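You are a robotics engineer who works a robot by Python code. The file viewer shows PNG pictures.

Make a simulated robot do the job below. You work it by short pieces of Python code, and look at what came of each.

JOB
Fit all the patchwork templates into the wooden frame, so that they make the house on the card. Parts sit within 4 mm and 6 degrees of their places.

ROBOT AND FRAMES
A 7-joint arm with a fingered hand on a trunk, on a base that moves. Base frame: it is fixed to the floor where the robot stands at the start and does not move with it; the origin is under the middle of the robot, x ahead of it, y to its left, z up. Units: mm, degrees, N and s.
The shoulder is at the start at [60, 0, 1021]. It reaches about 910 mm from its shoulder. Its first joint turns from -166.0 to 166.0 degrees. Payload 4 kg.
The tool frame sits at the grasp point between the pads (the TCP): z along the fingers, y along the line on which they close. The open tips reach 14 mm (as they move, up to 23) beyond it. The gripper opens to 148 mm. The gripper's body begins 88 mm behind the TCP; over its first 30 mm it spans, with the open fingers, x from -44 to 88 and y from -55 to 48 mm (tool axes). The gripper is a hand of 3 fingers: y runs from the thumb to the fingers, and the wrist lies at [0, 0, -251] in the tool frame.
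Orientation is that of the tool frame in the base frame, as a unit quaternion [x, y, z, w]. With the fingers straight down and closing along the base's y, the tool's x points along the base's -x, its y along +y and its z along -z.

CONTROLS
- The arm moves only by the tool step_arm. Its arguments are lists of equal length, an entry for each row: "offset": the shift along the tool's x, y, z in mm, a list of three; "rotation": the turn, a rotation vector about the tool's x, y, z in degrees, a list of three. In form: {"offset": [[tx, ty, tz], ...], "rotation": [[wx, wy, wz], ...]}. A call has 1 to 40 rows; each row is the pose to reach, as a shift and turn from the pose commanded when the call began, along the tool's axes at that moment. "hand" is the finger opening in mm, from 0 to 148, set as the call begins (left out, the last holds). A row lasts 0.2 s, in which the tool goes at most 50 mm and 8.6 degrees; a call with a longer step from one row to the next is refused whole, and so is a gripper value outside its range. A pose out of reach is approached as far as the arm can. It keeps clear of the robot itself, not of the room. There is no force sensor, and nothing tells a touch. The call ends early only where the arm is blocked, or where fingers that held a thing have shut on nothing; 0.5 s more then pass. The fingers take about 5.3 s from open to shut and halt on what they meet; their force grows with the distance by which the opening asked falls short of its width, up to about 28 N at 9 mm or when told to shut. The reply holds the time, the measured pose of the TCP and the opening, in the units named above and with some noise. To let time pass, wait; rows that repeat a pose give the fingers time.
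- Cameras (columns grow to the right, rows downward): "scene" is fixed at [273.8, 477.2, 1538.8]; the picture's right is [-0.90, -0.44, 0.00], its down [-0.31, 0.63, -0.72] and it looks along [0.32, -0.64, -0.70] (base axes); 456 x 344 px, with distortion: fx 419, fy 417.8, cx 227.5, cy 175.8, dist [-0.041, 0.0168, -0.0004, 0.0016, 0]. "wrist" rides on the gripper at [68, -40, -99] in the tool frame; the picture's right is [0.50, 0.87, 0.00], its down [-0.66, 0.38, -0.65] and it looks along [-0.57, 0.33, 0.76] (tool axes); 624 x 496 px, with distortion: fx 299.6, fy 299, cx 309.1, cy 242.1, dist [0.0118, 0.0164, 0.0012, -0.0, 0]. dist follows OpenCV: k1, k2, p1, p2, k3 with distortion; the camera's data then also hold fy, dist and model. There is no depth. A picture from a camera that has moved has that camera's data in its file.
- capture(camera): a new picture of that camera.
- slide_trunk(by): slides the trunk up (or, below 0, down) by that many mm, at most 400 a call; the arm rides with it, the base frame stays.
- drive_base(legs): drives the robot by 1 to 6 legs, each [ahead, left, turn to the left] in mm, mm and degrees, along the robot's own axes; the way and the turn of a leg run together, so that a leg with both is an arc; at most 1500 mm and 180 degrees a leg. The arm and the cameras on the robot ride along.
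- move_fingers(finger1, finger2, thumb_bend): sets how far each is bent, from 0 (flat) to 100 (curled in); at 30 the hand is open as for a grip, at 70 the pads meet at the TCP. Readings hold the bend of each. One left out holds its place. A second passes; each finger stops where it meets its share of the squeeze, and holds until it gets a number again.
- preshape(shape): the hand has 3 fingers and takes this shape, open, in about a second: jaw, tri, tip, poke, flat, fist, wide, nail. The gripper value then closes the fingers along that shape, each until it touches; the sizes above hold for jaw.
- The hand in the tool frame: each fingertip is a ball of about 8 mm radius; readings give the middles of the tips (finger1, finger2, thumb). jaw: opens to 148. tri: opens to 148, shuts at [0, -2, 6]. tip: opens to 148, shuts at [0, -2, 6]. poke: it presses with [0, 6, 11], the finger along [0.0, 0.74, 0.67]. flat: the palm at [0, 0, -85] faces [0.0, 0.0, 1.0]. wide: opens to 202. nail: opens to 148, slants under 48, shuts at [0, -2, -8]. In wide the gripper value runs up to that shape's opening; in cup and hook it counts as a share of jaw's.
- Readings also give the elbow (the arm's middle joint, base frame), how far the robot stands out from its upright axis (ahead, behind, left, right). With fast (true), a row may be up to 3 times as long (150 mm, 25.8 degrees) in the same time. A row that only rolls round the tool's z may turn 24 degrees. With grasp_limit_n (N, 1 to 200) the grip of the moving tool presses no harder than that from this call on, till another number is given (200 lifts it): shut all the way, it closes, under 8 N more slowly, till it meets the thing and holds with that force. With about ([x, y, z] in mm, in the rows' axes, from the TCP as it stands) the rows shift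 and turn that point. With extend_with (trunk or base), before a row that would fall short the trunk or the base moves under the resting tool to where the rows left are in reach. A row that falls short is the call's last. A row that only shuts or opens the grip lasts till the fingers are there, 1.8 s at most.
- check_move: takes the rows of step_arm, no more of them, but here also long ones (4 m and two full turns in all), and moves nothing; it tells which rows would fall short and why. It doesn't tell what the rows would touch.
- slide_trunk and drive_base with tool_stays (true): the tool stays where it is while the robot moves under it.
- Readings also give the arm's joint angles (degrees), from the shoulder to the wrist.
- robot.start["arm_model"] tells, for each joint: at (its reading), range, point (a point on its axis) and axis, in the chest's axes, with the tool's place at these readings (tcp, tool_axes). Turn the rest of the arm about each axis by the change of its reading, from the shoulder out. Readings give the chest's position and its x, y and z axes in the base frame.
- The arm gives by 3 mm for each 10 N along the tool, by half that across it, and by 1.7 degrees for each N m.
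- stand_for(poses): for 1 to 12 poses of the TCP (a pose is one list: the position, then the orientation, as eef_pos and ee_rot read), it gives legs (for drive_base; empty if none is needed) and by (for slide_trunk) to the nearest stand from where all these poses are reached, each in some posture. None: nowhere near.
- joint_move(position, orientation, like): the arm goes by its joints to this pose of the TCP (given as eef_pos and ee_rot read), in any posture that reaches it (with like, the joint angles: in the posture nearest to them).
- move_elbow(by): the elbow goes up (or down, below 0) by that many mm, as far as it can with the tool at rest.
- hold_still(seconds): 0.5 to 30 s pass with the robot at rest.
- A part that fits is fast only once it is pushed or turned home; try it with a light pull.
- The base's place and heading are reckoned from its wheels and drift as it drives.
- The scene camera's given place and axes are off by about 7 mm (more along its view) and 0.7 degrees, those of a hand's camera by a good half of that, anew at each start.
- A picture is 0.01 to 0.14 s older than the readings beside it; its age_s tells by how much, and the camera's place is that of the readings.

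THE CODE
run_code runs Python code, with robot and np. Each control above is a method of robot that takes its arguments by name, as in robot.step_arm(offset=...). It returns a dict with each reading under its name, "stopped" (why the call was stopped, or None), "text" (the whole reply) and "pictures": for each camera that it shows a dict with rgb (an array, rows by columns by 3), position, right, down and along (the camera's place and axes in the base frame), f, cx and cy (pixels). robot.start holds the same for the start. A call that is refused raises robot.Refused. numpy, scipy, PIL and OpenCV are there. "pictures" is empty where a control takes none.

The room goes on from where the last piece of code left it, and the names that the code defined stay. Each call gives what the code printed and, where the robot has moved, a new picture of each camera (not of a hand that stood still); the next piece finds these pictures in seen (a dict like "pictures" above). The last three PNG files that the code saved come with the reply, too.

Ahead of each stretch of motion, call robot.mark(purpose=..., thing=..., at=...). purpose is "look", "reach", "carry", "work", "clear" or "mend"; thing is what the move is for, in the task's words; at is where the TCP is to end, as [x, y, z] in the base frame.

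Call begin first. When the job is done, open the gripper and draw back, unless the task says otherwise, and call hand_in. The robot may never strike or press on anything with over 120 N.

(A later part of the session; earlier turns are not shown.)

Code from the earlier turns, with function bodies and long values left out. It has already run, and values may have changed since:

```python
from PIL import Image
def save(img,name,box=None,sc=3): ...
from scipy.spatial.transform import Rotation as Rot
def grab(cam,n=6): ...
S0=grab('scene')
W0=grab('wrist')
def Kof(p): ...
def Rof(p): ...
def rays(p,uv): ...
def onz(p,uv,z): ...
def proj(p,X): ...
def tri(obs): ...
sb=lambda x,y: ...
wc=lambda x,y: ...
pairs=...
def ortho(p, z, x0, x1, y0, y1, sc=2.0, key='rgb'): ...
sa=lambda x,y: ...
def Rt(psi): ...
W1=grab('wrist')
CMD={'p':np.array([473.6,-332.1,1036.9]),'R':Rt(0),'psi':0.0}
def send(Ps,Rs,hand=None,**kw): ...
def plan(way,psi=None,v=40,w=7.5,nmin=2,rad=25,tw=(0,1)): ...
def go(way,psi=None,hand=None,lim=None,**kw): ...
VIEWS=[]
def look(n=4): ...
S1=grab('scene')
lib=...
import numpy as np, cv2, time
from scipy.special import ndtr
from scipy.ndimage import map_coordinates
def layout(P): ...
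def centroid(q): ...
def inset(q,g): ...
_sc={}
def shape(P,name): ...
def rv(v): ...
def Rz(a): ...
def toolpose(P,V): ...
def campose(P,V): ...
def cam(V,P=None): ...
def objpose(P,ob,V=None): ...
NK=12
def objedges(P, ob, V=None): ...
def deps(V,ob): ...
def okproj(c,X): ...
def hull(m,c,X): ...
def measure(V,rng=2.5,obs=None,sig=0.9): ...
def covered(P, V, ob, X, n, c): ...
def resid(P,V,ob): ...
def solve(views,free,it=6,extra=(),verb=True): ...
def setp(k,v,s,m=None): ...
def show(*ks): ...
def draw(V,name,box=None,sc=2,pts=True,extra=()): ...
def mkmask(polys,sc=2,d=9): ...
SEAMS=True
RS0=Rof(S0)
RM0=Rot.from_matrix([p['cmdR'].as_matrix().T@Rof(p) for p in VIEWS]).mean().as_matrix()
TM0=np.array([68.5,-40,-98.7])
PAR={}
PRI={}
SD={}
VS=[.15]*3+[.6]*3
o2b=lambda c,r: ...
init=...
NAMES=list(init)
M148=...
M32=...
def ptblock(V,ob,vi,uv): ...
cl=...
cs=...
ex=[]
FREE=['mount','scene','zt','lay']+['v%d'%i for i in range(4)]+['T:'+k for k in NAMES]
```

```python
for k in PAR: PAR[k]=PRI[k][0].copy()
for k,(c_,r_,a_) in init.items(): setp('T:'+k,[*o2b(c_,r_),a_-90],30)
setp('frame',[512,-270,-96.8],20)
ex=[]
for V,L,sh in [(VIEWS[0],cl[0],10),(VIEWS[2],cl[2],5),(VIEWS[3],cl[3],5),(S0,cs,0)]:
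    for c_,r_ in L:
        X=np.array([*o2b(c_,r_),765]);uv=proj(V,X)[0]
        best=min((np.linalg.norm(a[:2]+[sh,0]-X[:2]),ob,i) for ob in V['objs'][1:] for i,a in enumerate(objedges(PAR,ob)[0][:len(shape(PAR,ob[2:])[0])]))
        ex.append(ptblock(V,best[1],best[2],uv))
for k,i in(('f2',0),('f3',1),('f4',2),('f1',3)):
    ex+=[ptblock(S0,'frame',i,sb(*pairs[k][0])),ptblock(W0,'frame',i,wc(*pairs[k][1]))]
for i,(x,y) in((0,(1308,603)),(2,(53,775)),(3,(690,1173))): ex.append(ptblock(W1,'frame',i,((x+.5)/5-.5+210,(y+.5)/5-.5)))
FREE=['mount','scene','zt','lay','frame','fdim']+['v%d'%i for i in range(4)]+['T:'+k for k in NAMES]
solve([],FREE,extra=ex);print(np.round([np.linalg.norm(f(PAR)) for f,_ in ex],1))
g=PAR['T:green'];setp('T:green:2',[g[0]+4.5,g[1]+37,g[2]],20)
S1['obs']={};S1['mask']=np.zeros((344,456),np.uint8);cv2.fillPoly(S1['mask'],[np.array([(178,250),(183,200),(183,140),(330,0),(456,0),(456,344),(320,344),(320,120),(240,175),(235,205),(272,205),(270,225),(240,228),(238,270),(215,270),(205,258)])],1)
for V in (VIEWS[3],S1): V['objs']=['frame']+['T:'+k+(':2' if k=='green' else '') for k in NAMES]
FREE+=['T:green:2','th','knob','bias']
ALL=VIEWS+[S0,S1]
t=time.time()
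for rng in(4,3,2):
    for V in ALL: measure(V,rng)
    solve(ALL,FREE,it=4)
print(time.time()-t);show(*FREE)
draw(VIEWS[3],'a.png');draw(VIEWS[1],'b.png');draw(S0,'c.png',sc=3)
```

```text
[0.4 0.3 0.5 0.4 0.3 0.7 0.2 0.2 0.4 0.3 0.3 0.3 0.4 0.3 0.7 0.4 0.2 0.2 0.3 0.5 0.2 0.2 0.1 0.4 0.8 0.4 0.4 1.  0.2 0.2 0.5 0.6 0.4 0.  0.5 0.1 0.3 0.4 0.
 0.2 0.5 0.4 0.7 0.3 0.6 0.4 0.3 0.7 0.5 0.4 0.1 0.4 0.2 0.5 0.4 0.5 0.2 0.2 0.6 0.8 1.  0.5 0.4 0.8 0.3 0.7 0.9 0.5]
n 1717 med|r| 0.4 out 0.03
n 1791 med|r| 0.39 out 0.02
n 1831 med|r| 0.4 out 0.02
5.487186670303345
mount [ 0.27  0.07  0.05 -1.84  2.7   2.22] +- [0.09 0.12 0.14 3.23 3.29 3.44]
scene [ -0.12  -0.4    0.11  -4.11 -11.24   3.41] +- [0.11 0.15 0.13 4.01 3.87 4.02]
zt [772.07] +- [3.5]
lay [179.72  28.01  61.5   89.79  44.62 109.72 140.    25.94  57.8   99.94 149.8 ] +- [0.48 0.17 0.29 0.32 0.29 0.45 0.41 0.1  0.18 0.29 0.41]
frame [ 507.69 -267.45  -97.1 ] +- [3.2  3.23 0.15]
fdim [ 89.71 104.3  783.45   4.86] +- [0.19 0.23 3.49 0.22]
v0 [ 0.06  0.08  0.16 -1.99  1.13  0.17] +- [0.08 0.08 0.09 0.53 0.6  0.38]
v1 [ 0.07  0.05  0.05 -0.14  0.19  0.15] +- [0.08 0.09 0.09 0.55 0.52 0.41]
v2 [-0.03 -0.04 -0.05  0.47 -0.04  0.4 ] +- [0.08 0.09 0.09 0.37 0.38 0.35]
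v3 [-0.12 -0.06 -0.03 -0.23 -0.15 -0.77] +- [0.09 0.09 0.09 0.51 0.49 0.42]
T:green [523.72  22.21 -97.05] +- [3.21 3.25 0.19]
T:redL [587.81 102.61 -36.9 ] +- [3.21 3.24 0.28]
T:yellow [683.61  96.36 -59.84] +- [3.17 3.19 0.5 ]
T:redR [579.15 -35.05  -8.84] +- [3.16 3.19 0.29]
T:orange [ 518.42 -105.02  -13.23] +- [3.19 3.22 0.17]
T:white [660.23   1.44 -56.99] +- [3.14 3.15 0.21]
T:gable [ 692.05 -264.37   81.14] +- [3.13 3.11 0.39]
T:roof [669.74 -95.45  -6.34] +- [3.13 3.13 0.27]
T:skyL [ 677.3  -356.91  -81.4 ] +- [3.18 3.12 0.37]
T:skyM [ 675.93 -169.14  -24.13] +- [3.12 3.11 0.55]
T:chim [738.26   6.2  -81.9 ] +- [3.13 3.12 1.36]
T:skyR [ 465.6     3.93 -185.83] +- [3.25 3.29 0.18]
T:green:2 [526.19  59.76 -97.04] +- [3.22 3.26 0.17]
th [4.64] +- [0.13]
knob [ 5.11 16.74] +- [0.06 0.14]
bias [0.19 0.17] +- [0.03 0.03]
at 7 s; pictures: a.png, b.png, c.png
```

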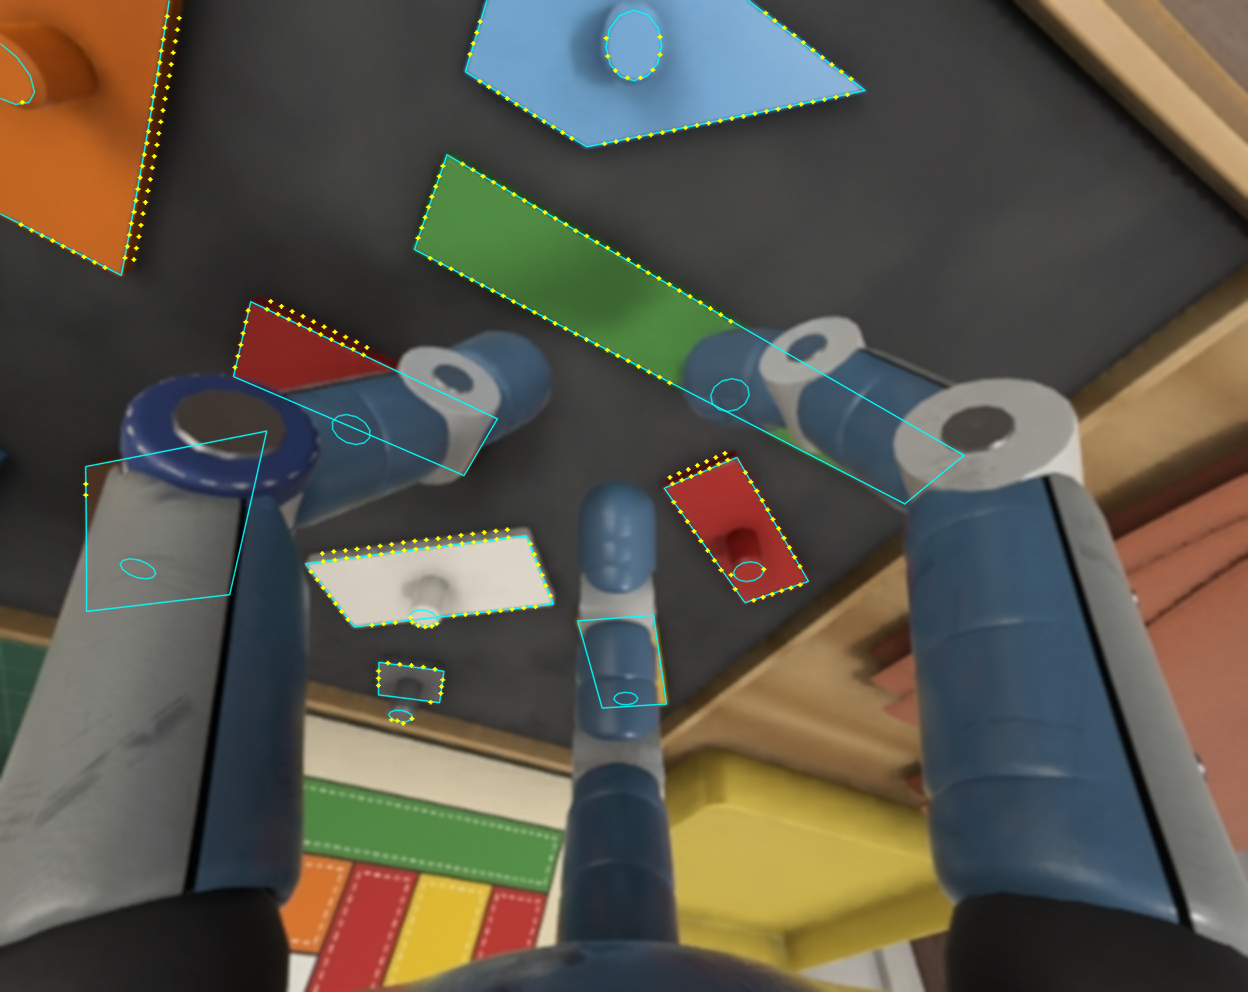

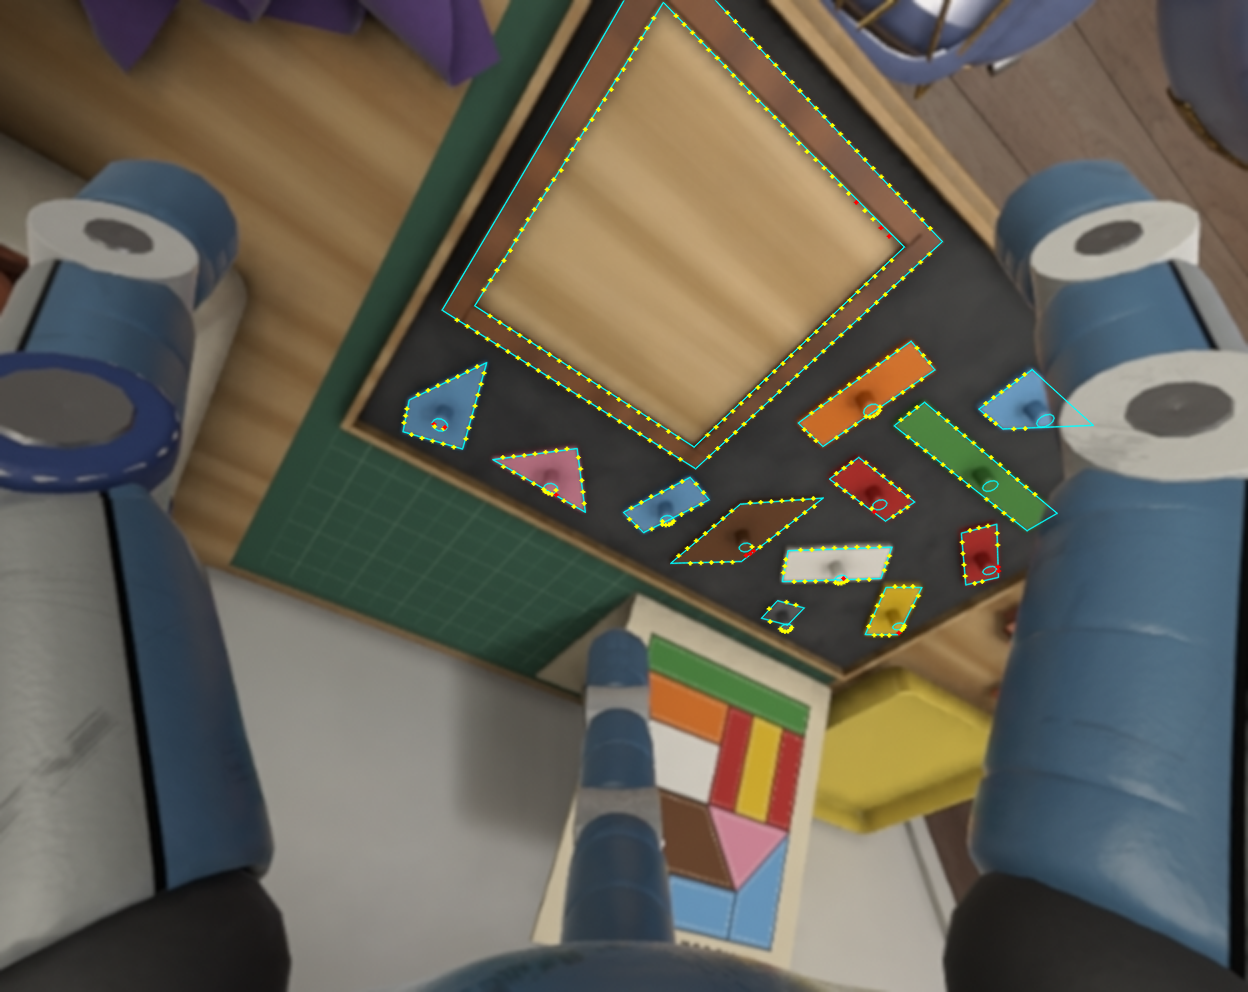

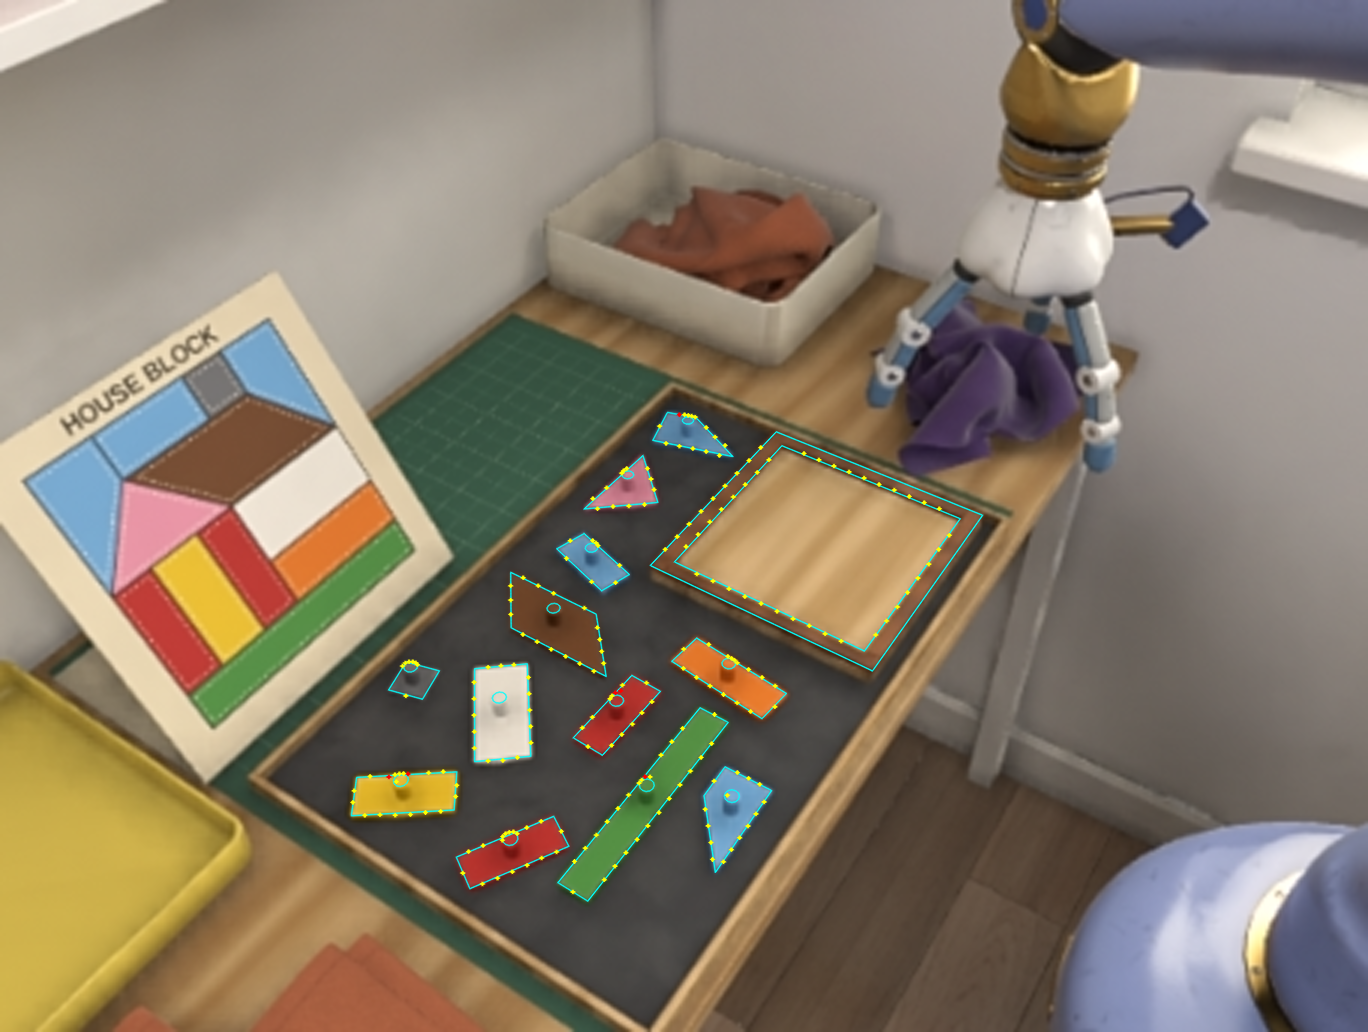

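```python
def tipcirc(P,V,i,r=8,ang=np.linspace(0,360,60)):
    m=P['mount'];R=RM0@rv(m[:3]);t=TM0+m[3:];c=dict(V);c['position']=t;c['right'],c['down'],c['along']=R.T
    X=np.array(V['read']['fingertips'][i]);d=X-t;D=np.linalg.norm(d);d/=D
    e1=R[:,0]-d*(R[:,0]@d);e1/=np.linalg.norm(e1);e2=np.cross(d,e1);a=np.radians(ang)
    return proj(c,X+r/np.sqrt(1-r*r/D/D)*(np.cos(a)[:,None]*e1+np.sin(a)[:,None]*e2))
def drawtips(V,box,sc,r=8):
    im=cv2.resize(V['rgb'][box[1]:box[3],box[0]:box[2]],None,fx=sc,fy=sc,interpolation=cv2.INTER_CUBIC)
    for i in range(3): cv2.polylines(im,[(((tipcirc(PAR,V,i,r)-box[:2]+.5)*sc-.5)*16).astype(np.int32)],False,(255,255,0),1,cv2.LINE_AA,4)
    return im
Image.fromarray(drawtips(VIEWS[3],(210,145,410,305),6)).save('a.png')
Image.fromarray(np.hstack([drawtips(VIEWS[1],b,5) for b in((35,70,135,170),(265,290,355,390),(485,70,585,170))])).save('b.png')
```

```text
at 7 s; pictures: a.png, b.png
```

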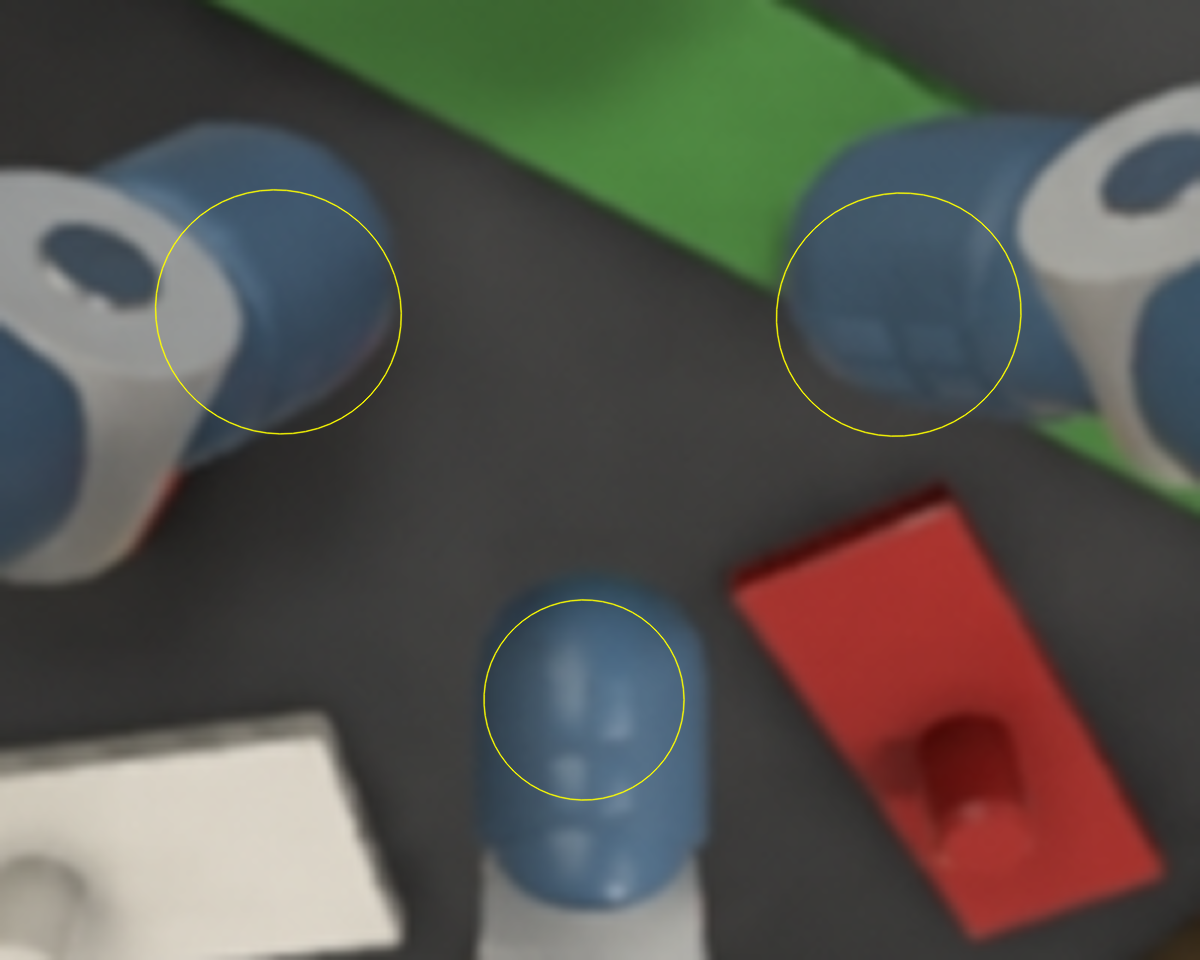

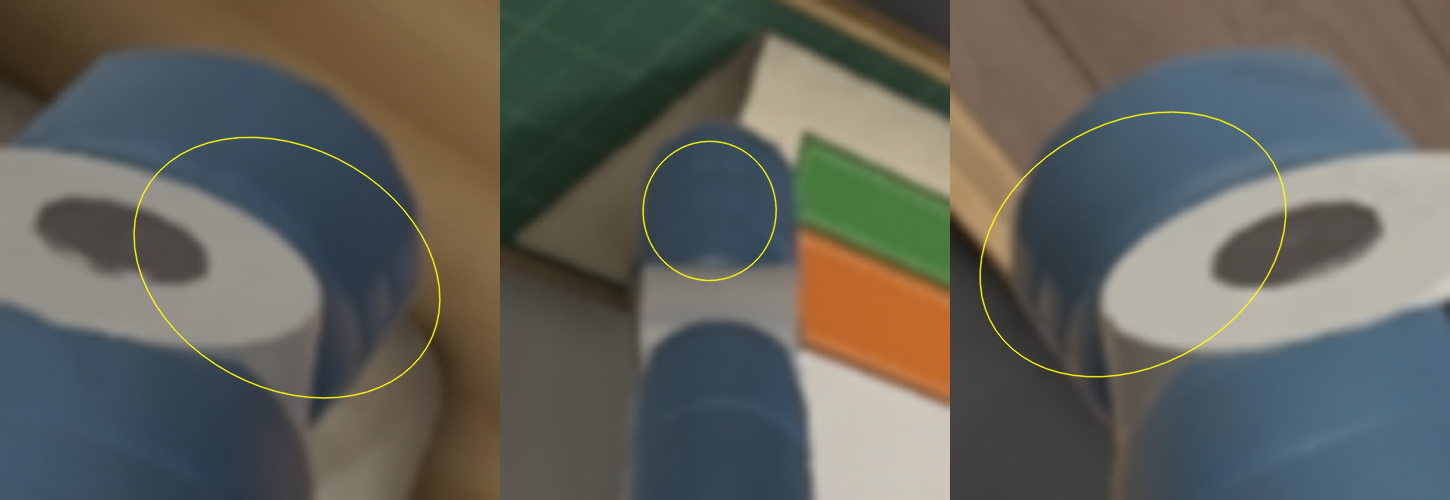

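```python
def tipblock(V,i,pts,box,sc,key):
    uv=(np.array(pts,float)+.5)/sc-.5+box
    n=cv2.undistortPoints(uv.reshape(-1,1,2),Kof(V),V['dist']).reshape(-1,2);d=np.c_[n,np.ones(len(n))];d/=np.linalg.norm(d,axis=1)[:,None]
    X0=np.array(V['read']['fingertips'][i]);er=X0*[1,1,0]/np.hypot(*X0[:2]);setp(key,[0,0,0],.4)
    def f(P):
        m=P['mount'];R=RM0@rv(m[:3]);t=TM0+m[3:];X=X0+P[key]+er*P['tip'][1]+[0,0,P['tip'][2]]
        return (np.linalg.norm(np.cross(d@R.T,X-t),axis=1)-P['tip'][0])/.4
    return (f,['mount','tip',key])
setp('tip',[8.7,0,0],[1,.7,.7])
TB=[tipblock(VIEWS[3],2,[(300,137),(345,170),(378,210),(394,260),(390,310),(365,355),(330,385)],(210,145),6,'t0'),
tipblock(VIEWS[3],0,[(880,128),(835,158),(803,205),(788,260),(795,315),(820,360),(860,390)],(210,145),6,'t1'),
tipblock(VIEWS[3],1,[(482,660),(505,612),(545,580),(590,570),(640,580),(680,610),(704,660)],(210,145),6,'t2'),
tipblock(W1,2,[(385,150),(412,200),(420,250),(408,300)],(35,70),5,'t3'),
tipblock(W1,1,[(143,185),(165,143),(215,120),(265,143),(290,185)],(265,290),5,'t4'),
tipblock(W1,0,[(100,145),(72,195),(66,245),(78,295)],(485,70),5,'t5')]
FREE+=['tip','gap']+['t%d'%i for i in range(6)]
setp('lay',[180,28,62,90,45,110,140,26,58,100,150],[.05]+[.3]*10)
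for rng in(2,2):
    solve(ALL,FREE,it=4,extra=TB)
    for V in ALL: measure(V,rng)
show(*FREE);print([f(PAR).round(1) for f,_ in TB])
Image.fromarray(drawtips(VIEWS[3],(210,145,410,305),6)).save('a.png')
```

```text
n 1831 med|r| 0.39 out 0.02
n 1828 med|r| 0.42 out 0.02
mount [ 0.24  0.05  0.07 -4.91  3.99  2.74] +- [0.08 0.11 0.11 0.49 0.39 0.95]
scene [ -0.12  -0.38   0.14  -0.56 -10.84   2.38] +- [0.11 0.13 0.11 2.27 1.69 2.33]
zt [771.83] +- [1.09]
lay [180.    28.09  61.74  90.02  44.82 109.94 140.2   26.03  57.93 100.1  150.03] +- [0.05 0.13 0.16 0.13 0.2  0.22 0.11 0.08 0.11 0.11 0.11]
frame [ 510.75 -266.33  -97.13] +- [0.67 0.49 0.12]
fdim [ 89.66 104.22 783.17   4.82] +- [0.16 0.19 1.09 0.22]
v0 [ 0.05  0.1   0.16 -1.89  1.07  0.11] +- [0.08 0.08 0.09 0.49 0.54 0.37]
v1 [ 0.06  0.08  0.05 -0.15  0.2   0.12] +- [0.08 0.09 0.08 0.52 0.48 0.4 ]
v2 [-0.03 -0.02 -0.04  0.45 -0.03  0.38] +- [0.08 0.09 0.08 0.37 0.38 0.35]
v3 [-0.11 -0.03 -0.02 -0.24 -0.17 -0.65] +- [0.09 0.09 0.09 0.48 0.46 0.4 ]
T:green [526.93  23.19 -97.1 ] +- [0.69 0.56 0.17]
T:redL [590.99 103.35 -36.9 ] +- [0.81 0.69 0.27]
T:yellow [686.71  97.03 -59.9 ] +- [0.9  0.8  0.49]
T:redR [582.24 -34.18  -8.91] +- [0.67 0.54 0.28]
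T:orange [ 521.57 -104.05  -13.27] +- [0.61 0.47 0.15]
T:white [663.3    2.21 -57.02] +- [0.76 0.64 0.19]
T:gable [ 695.   -263.35   81.06] +- [0.82 0.65 0.38]
T:roof [672.71 -94.56  -6.34] +- [0.77 0.61 0.26]
T:skyL [ 680.17 -355.81  -81.35] +- [0.93 0.66 0.34]
T:skyM [ 678.89 -168.19  -24.07] +- [0.77 0.6  0.54]
T:chim [741.33   6.95 -81.73] +- [0.9  0.76 1.37]
T:skyR [ 468.84    4.82 -185.86] +- [0.66 0.54 0.16]
T:green:2 [529.43  60.71 -97.06] +- [0.72 0.53 0.15]
th [4.65] +- [0.13]
knob [ 5.08 16.72] +- [0.06 0.14]
bias [0.19 0.17] +- [0.03 0.03]
tip [ 8.85  0.95 -0.02] +- [0.19 0.4  0.69]
gap [0.36] +- [0.05]
t0 [-0.39 -0.42 -0.13] +- [0.3  0.31 0.37]
t1 [ 0.14 -0.19  0.11] +- [0.32 0.29 0.37]
t2 [0.14 0.16 0.02] +- [0.32 0.27 0.36]
t3 [ 0.03 -0.04 -0.  ] +- [0.35 0.33 0.37]
t4 [0.27 0.11 0.24] +- [0.35 0.3  0.34]
t5 [-0.15  0.37 -0.25] +- [0.34 0.35 0.38]
[array([-0. , -0.8, -0.4, -0.1,  0. , -0.2, -0.3]), array([ 0.9,  0.4, -0.3, -0.3, -0.1,  0.3,  0.3]), array([ 0. , -0.1,  0. , -0.1,  0. ,  0.2,  0.3]), array([ 0.1, -0. , -0.2, -0. ]), array([-0.2,  0. ,  0.8, -0.1,  0.5]), array([-1. , -0.4, -0. ,  0.8])]
at 7 s; pictures: a.png
```

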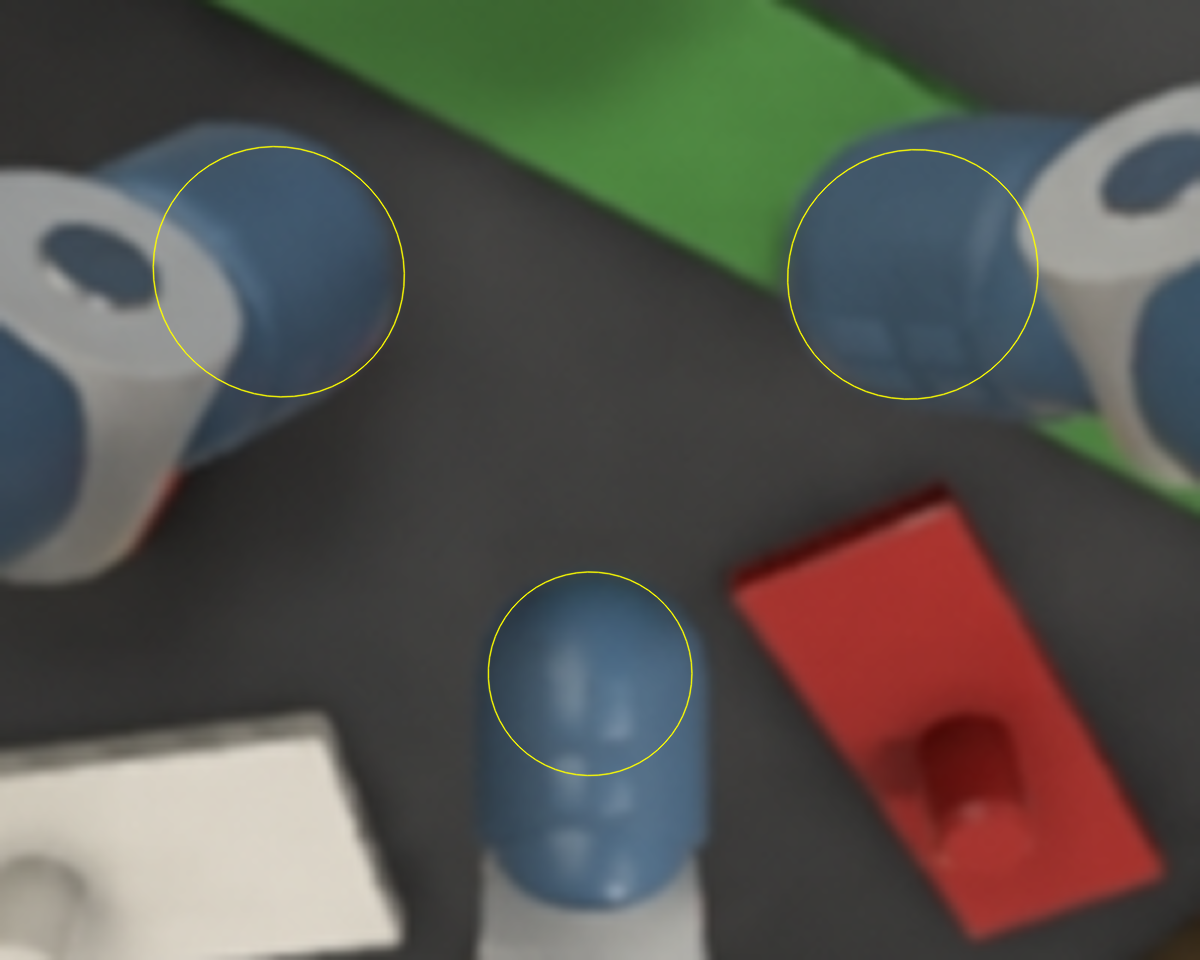

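```python
CUR={k:'T:'+k for k in NAMES};CUR['green']='T:green:2'
def newview(mask=None,rngs=(3,2)):
    V=look();setp('v%d'%V['id'],[0]*6,VS);V['objs']=['frame']+list(CUR.values());V['mask']=M32 if mask is None else mask;V['obs']={};ALL.append(V);FREE.append('v%d'%V['id'])
    for rng in rngs: measure(V,rng);solve([V],['v%d'%V['id']],verb=False)
    return V
robot.mark(purpose="reach",thing="green template (grass)",at=[529.4,60.7,789.5])
go([[529.4,60.7,818],[529.4,60.7,789.5]],v=14,rad=18)
V=newview(rngs=(5,3,2));show('v4');draw(V,'a.png')
```

```text
t 8.7 stop None cmd [529.4  60.7 789.5] err [ 0.7 -0.3 -0.2] [-0.12 -0.11  0.  ] w 32.2 tips [[20.9, 12.1, 6.0], [-21.2, 12.1, 6.8], [0.7, -23.6, 5.8]] q [-14.9, 31.9, 13.3, 115.2, -12.9, 34.1, -46.0] trunk [-456.0, 134.0]
v4 [-0.18 -0.1  -0.02 -0.78  0.87  0.47] +- [0.03 0.03 0.02 0.03 0.04 0.07]
at 9 s; pictures: scene, wrist, a.png
```

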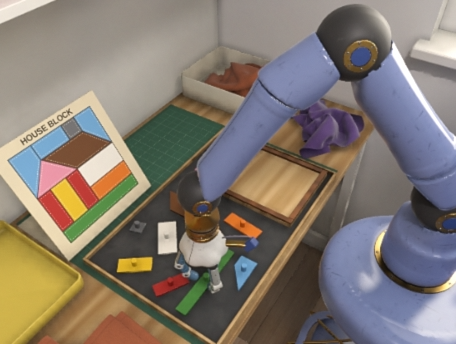

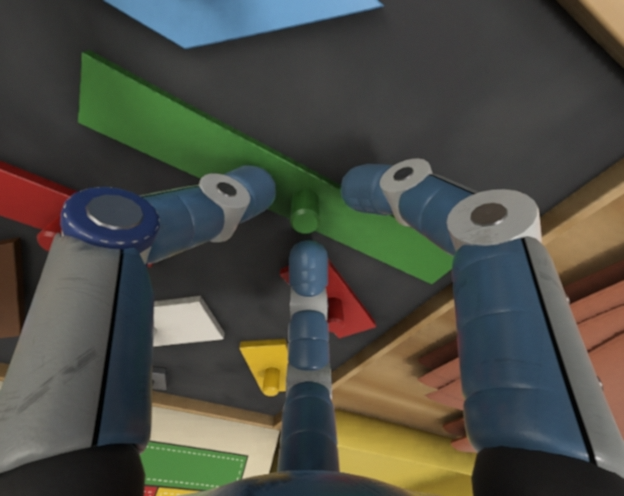

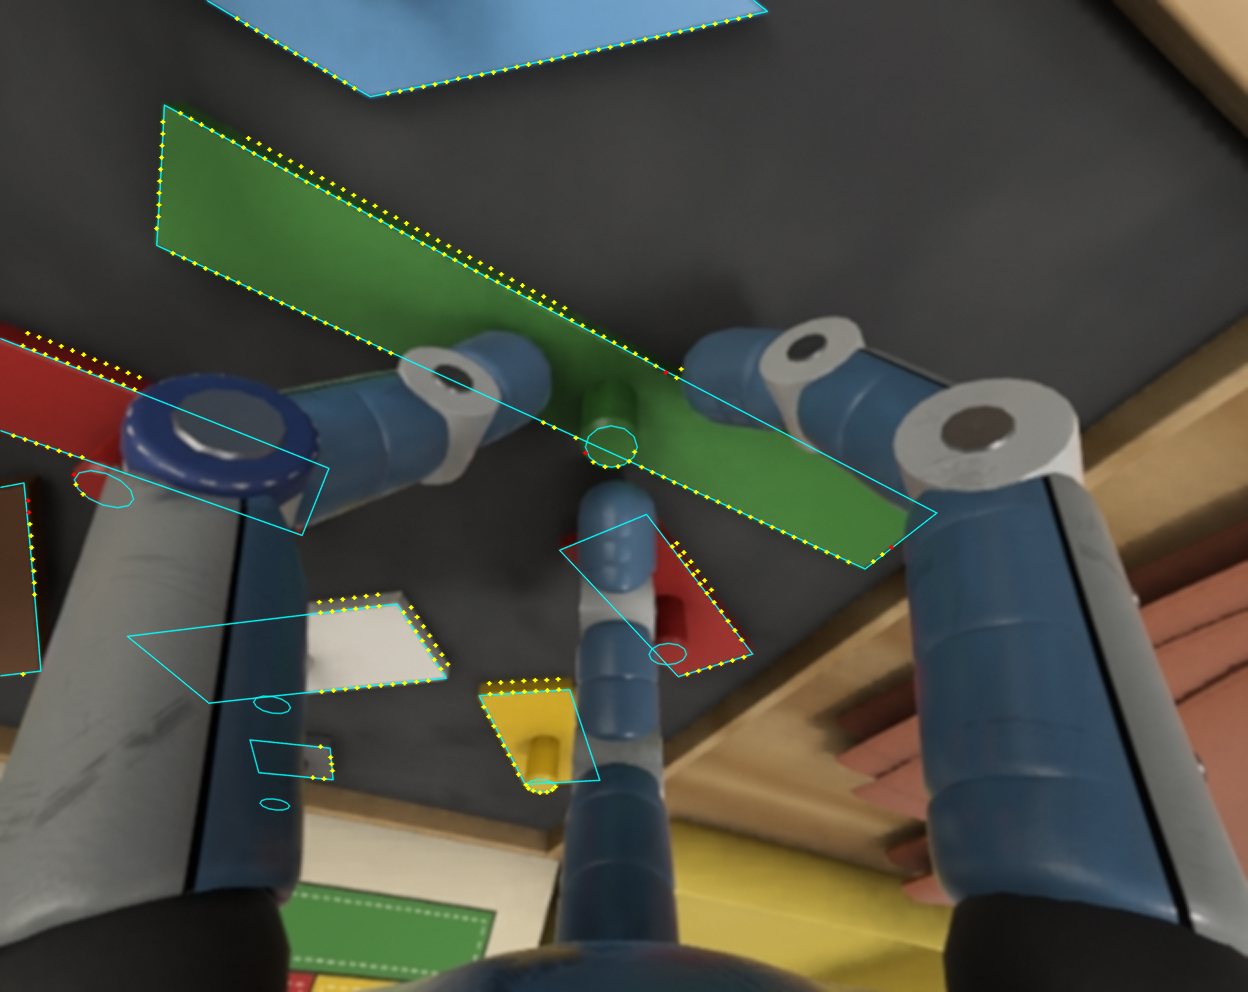

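```python
p=CMD['p']+[.7,-.8,-1.0]
r=send([p]*5,[CMD['R']]*5,hand=0,grasp_limit_n=15);print(r['text'])
G=look();save(G['rgb'],'a.png',None,2);save(np.hstack([VIEWS[4]['rgb'][150:280,240:380],G['rgb'][150:280,240:380]]),'b.png',None,5)
```

```text
t 10.2 stop None cmd [530.1  59.9 788.5] err [ 0.9  0.3 -0.7] [-0.12 -0.11  0.  ] w 8.5 tips [[9.3, 6.3, 5.7], [-9.2, 4.9, 5.0], [0.0, -11.9, 3.9]] q [-14.8, 32.3, 13.3, 115.0, -13.0, 34.0, -46.1] trunk [-456.0, 134.0]
time_s: 10.2
eef_pos: [531.0, 60.2, 787.8]
ee_rot: [0.061, 0.998, -0.001, 0.001]
width: 8.5
shape: jaw
bend: [69.0, 69.0, 67.0]
fingertips: [[9.3, 6.3, 5.7], [-9.2, 4.9, 5.0], [0.0, -11.9, 3.9]]
joint angles: [-14.8, 32.3, 13.3, 115.0, -13.0, 34.0, -46.1]
elbow: [354.8, -57.2, 1289.1]
joints allow a turn about the tool's z of: [280.0, -170.0]
trunk travel left (down, up): [-456.0, 134.0]
robot x, y, heading: [96.3, -119.0, -0.1]
stands out: [493.0, 353.0, 320.0, 321.0]
chest position: [95.1, -118.6, 1020.4]
chest axes: [[1.0, -0.0006, -0.0001], [0.0006, 1.0, -0.0001], [0.0001, 0.0001, 1.0]]
at 10 s; pictures: scene, wrist, a.png, b.png
```

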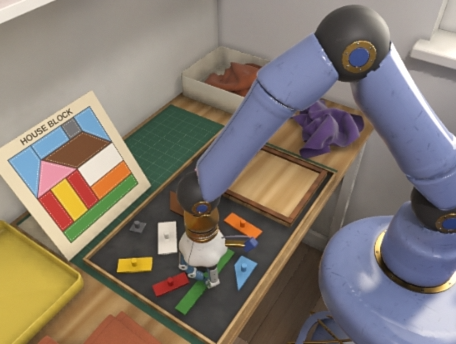

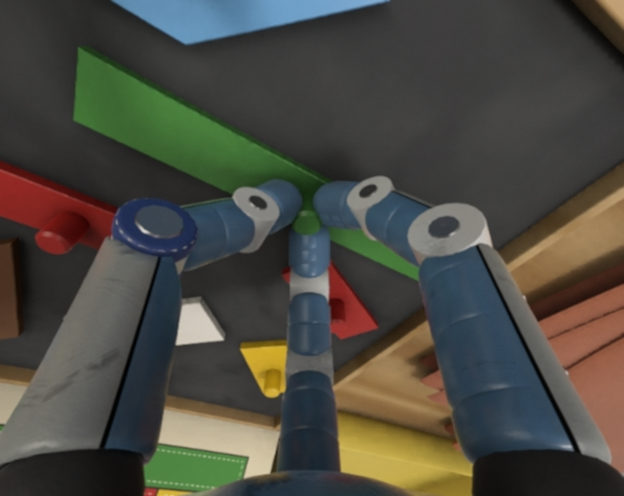

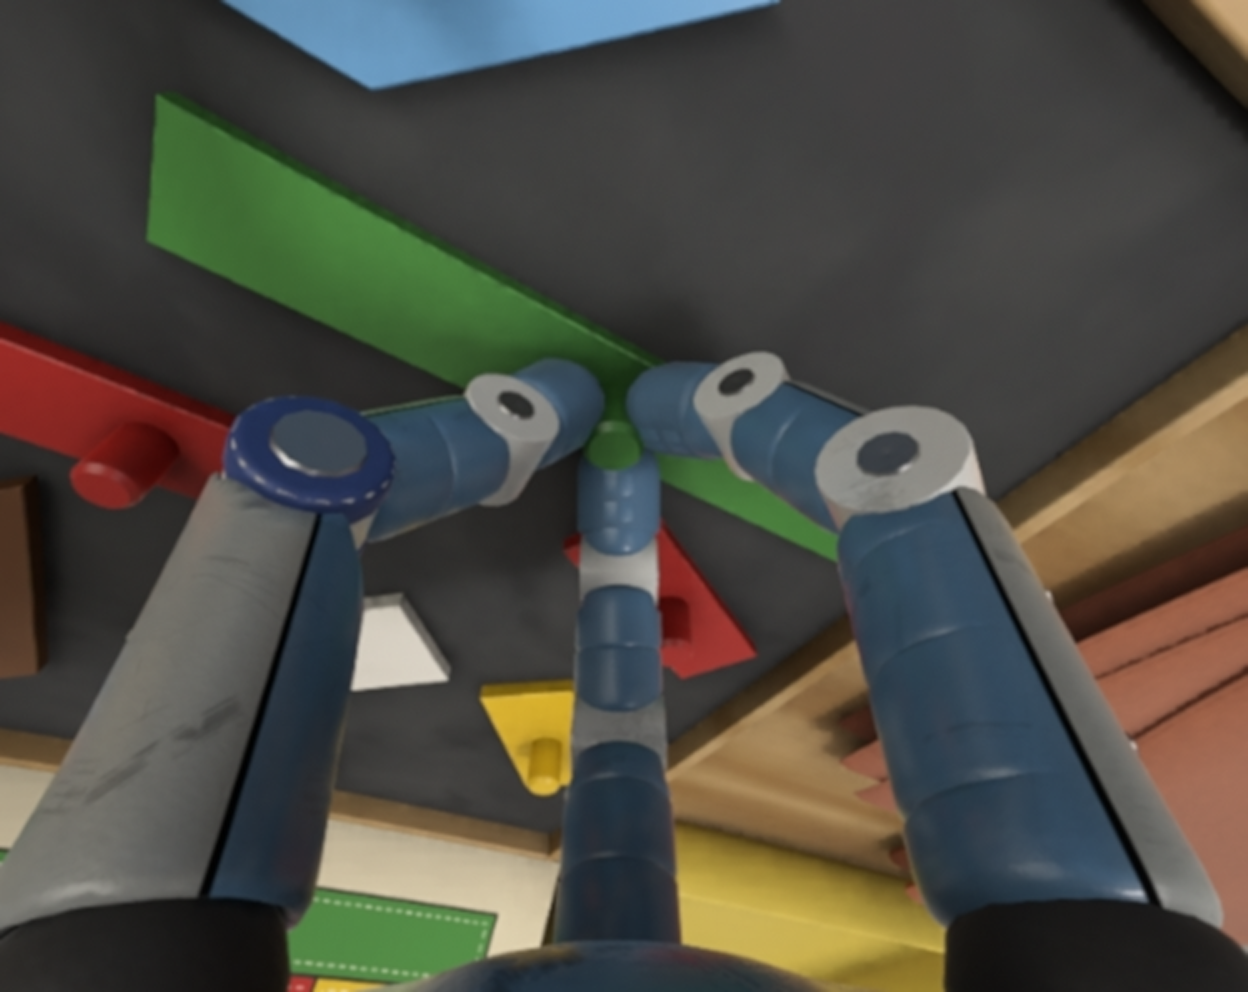

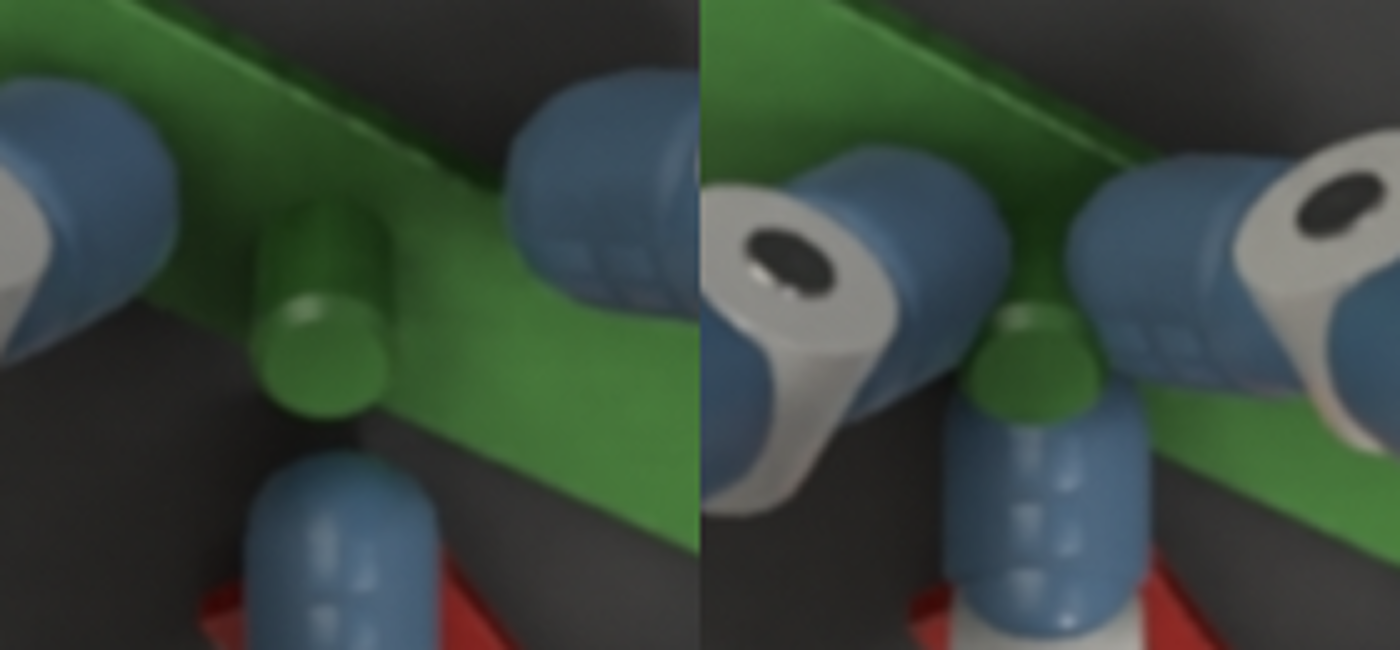

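```python
MG=mkmask([[(0,880),(215,480),(228,425),(290,394),(365,412),(465,390),(520,375),(555,357),(600,375),(605,420),(580,450),(535,475),(510,503),(480,505),(362,545),(362,650),(310,905),(285,992),(0,992)],[(625,400),(645,368),(710,362),(755,348),(788,378),(865,412),(940,408),(980,445),(988,495),(1060,600),(1225,900),(1248,992),(945,992),(905,870),(838,570),(838,515),(740,478),(720,458),(645,450)],[(578,470),(590,452),(615,470),(645,452),(662,480),(680,945),(850,992),(390,992),(562,945)]])
def adopt(V,mask):
    setp('v%d'%V['id'],[0]*6,VS);V['objs']=['frame']+list(CUR.values());V['mask']=mask;V['obs']={};ALL.append(V);FREE.append('v%d'%V['id'])
def target(name,du=0,dv=0):
    f=PAR['frame'];c=shape(PAR,name)[1]+[du,dv];return f[:2]+Rz(f[2])[:2,:2]@c,f[2]
def heldview(name,V=None,rngs=(5,3,2,2)):
    V=V or look();old=CUR[name];ob='H:%s:%d'%(name,V['id'])
    x=PAR[old].copy() if old[0]=='H' else np.array([0,0,PAR[old][2]-V['psi'],-17,0,0])
    setp(ob,x,[3,3,5,1.5,2,2]);CUR[name]=ob;adopt(V,MG);FREE.append(ob)
    for rng in rngs: measure(V,rng);solve([V],['v%d'%V['id'],ob],verb=False)
    show('v%d'%V['id'],ob);return V
PAR['knob'][:]=[5.5,15.8]
heldview('green',G)
xy,a=target('green');print(xy,a)
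robot.mark(purpose="carry",thing="green template (grass)",at=[*map(float,xy),800])
go([[*CMD['p'][:2],842],[*xy,842],[*xy,814]],v=36,rad=22)
V=heldview('green');draw(V,'a.png');save(V['rgb'],'b.png',None,2)
```

```text
v5 [-0.17  0.05 -0.05  0.03  1.18  0.27] +- [0.03 0.06 0.02 0.03 0.05 0.15]
H:green:5 [  0.22  -1.27 -90.49 -16.24   0.43  -1.53] +- [0.27 0.31 0.19 0.49 0.31 0.51]
[ 434.36687768 -256.77239878] -97.13442971276338
t 13.5 stop None cmd [ 434.4 -256.8  814. ] err [ 1.  -0.4 -2.9] [-0.01 -0.11  0.  ] w 8.5 tips [[9.3, 5.1, 5.1], [-9.2, 4.9, 5.0], [-0.1, -12.9, 6.4]] q [31.6, 16.3, 5.8, 136.5, -3.6, 27.2, -105.9] trunk [-456.0, 134.0]
v6 [ 0.05 -0.07  0.13 -0.37 -0.08 -1.38] +- [0.02 0.02 0.02 0.08 0.07 0.07]
H:green:6 [  0.18  -1.72 -89.86 -16.39   0.73  -2.24] +- [0.32 0.33 0.26 0.53 0.42 0.55]
at 14 s; pictures: scene, wrist, a.png, b.png
```

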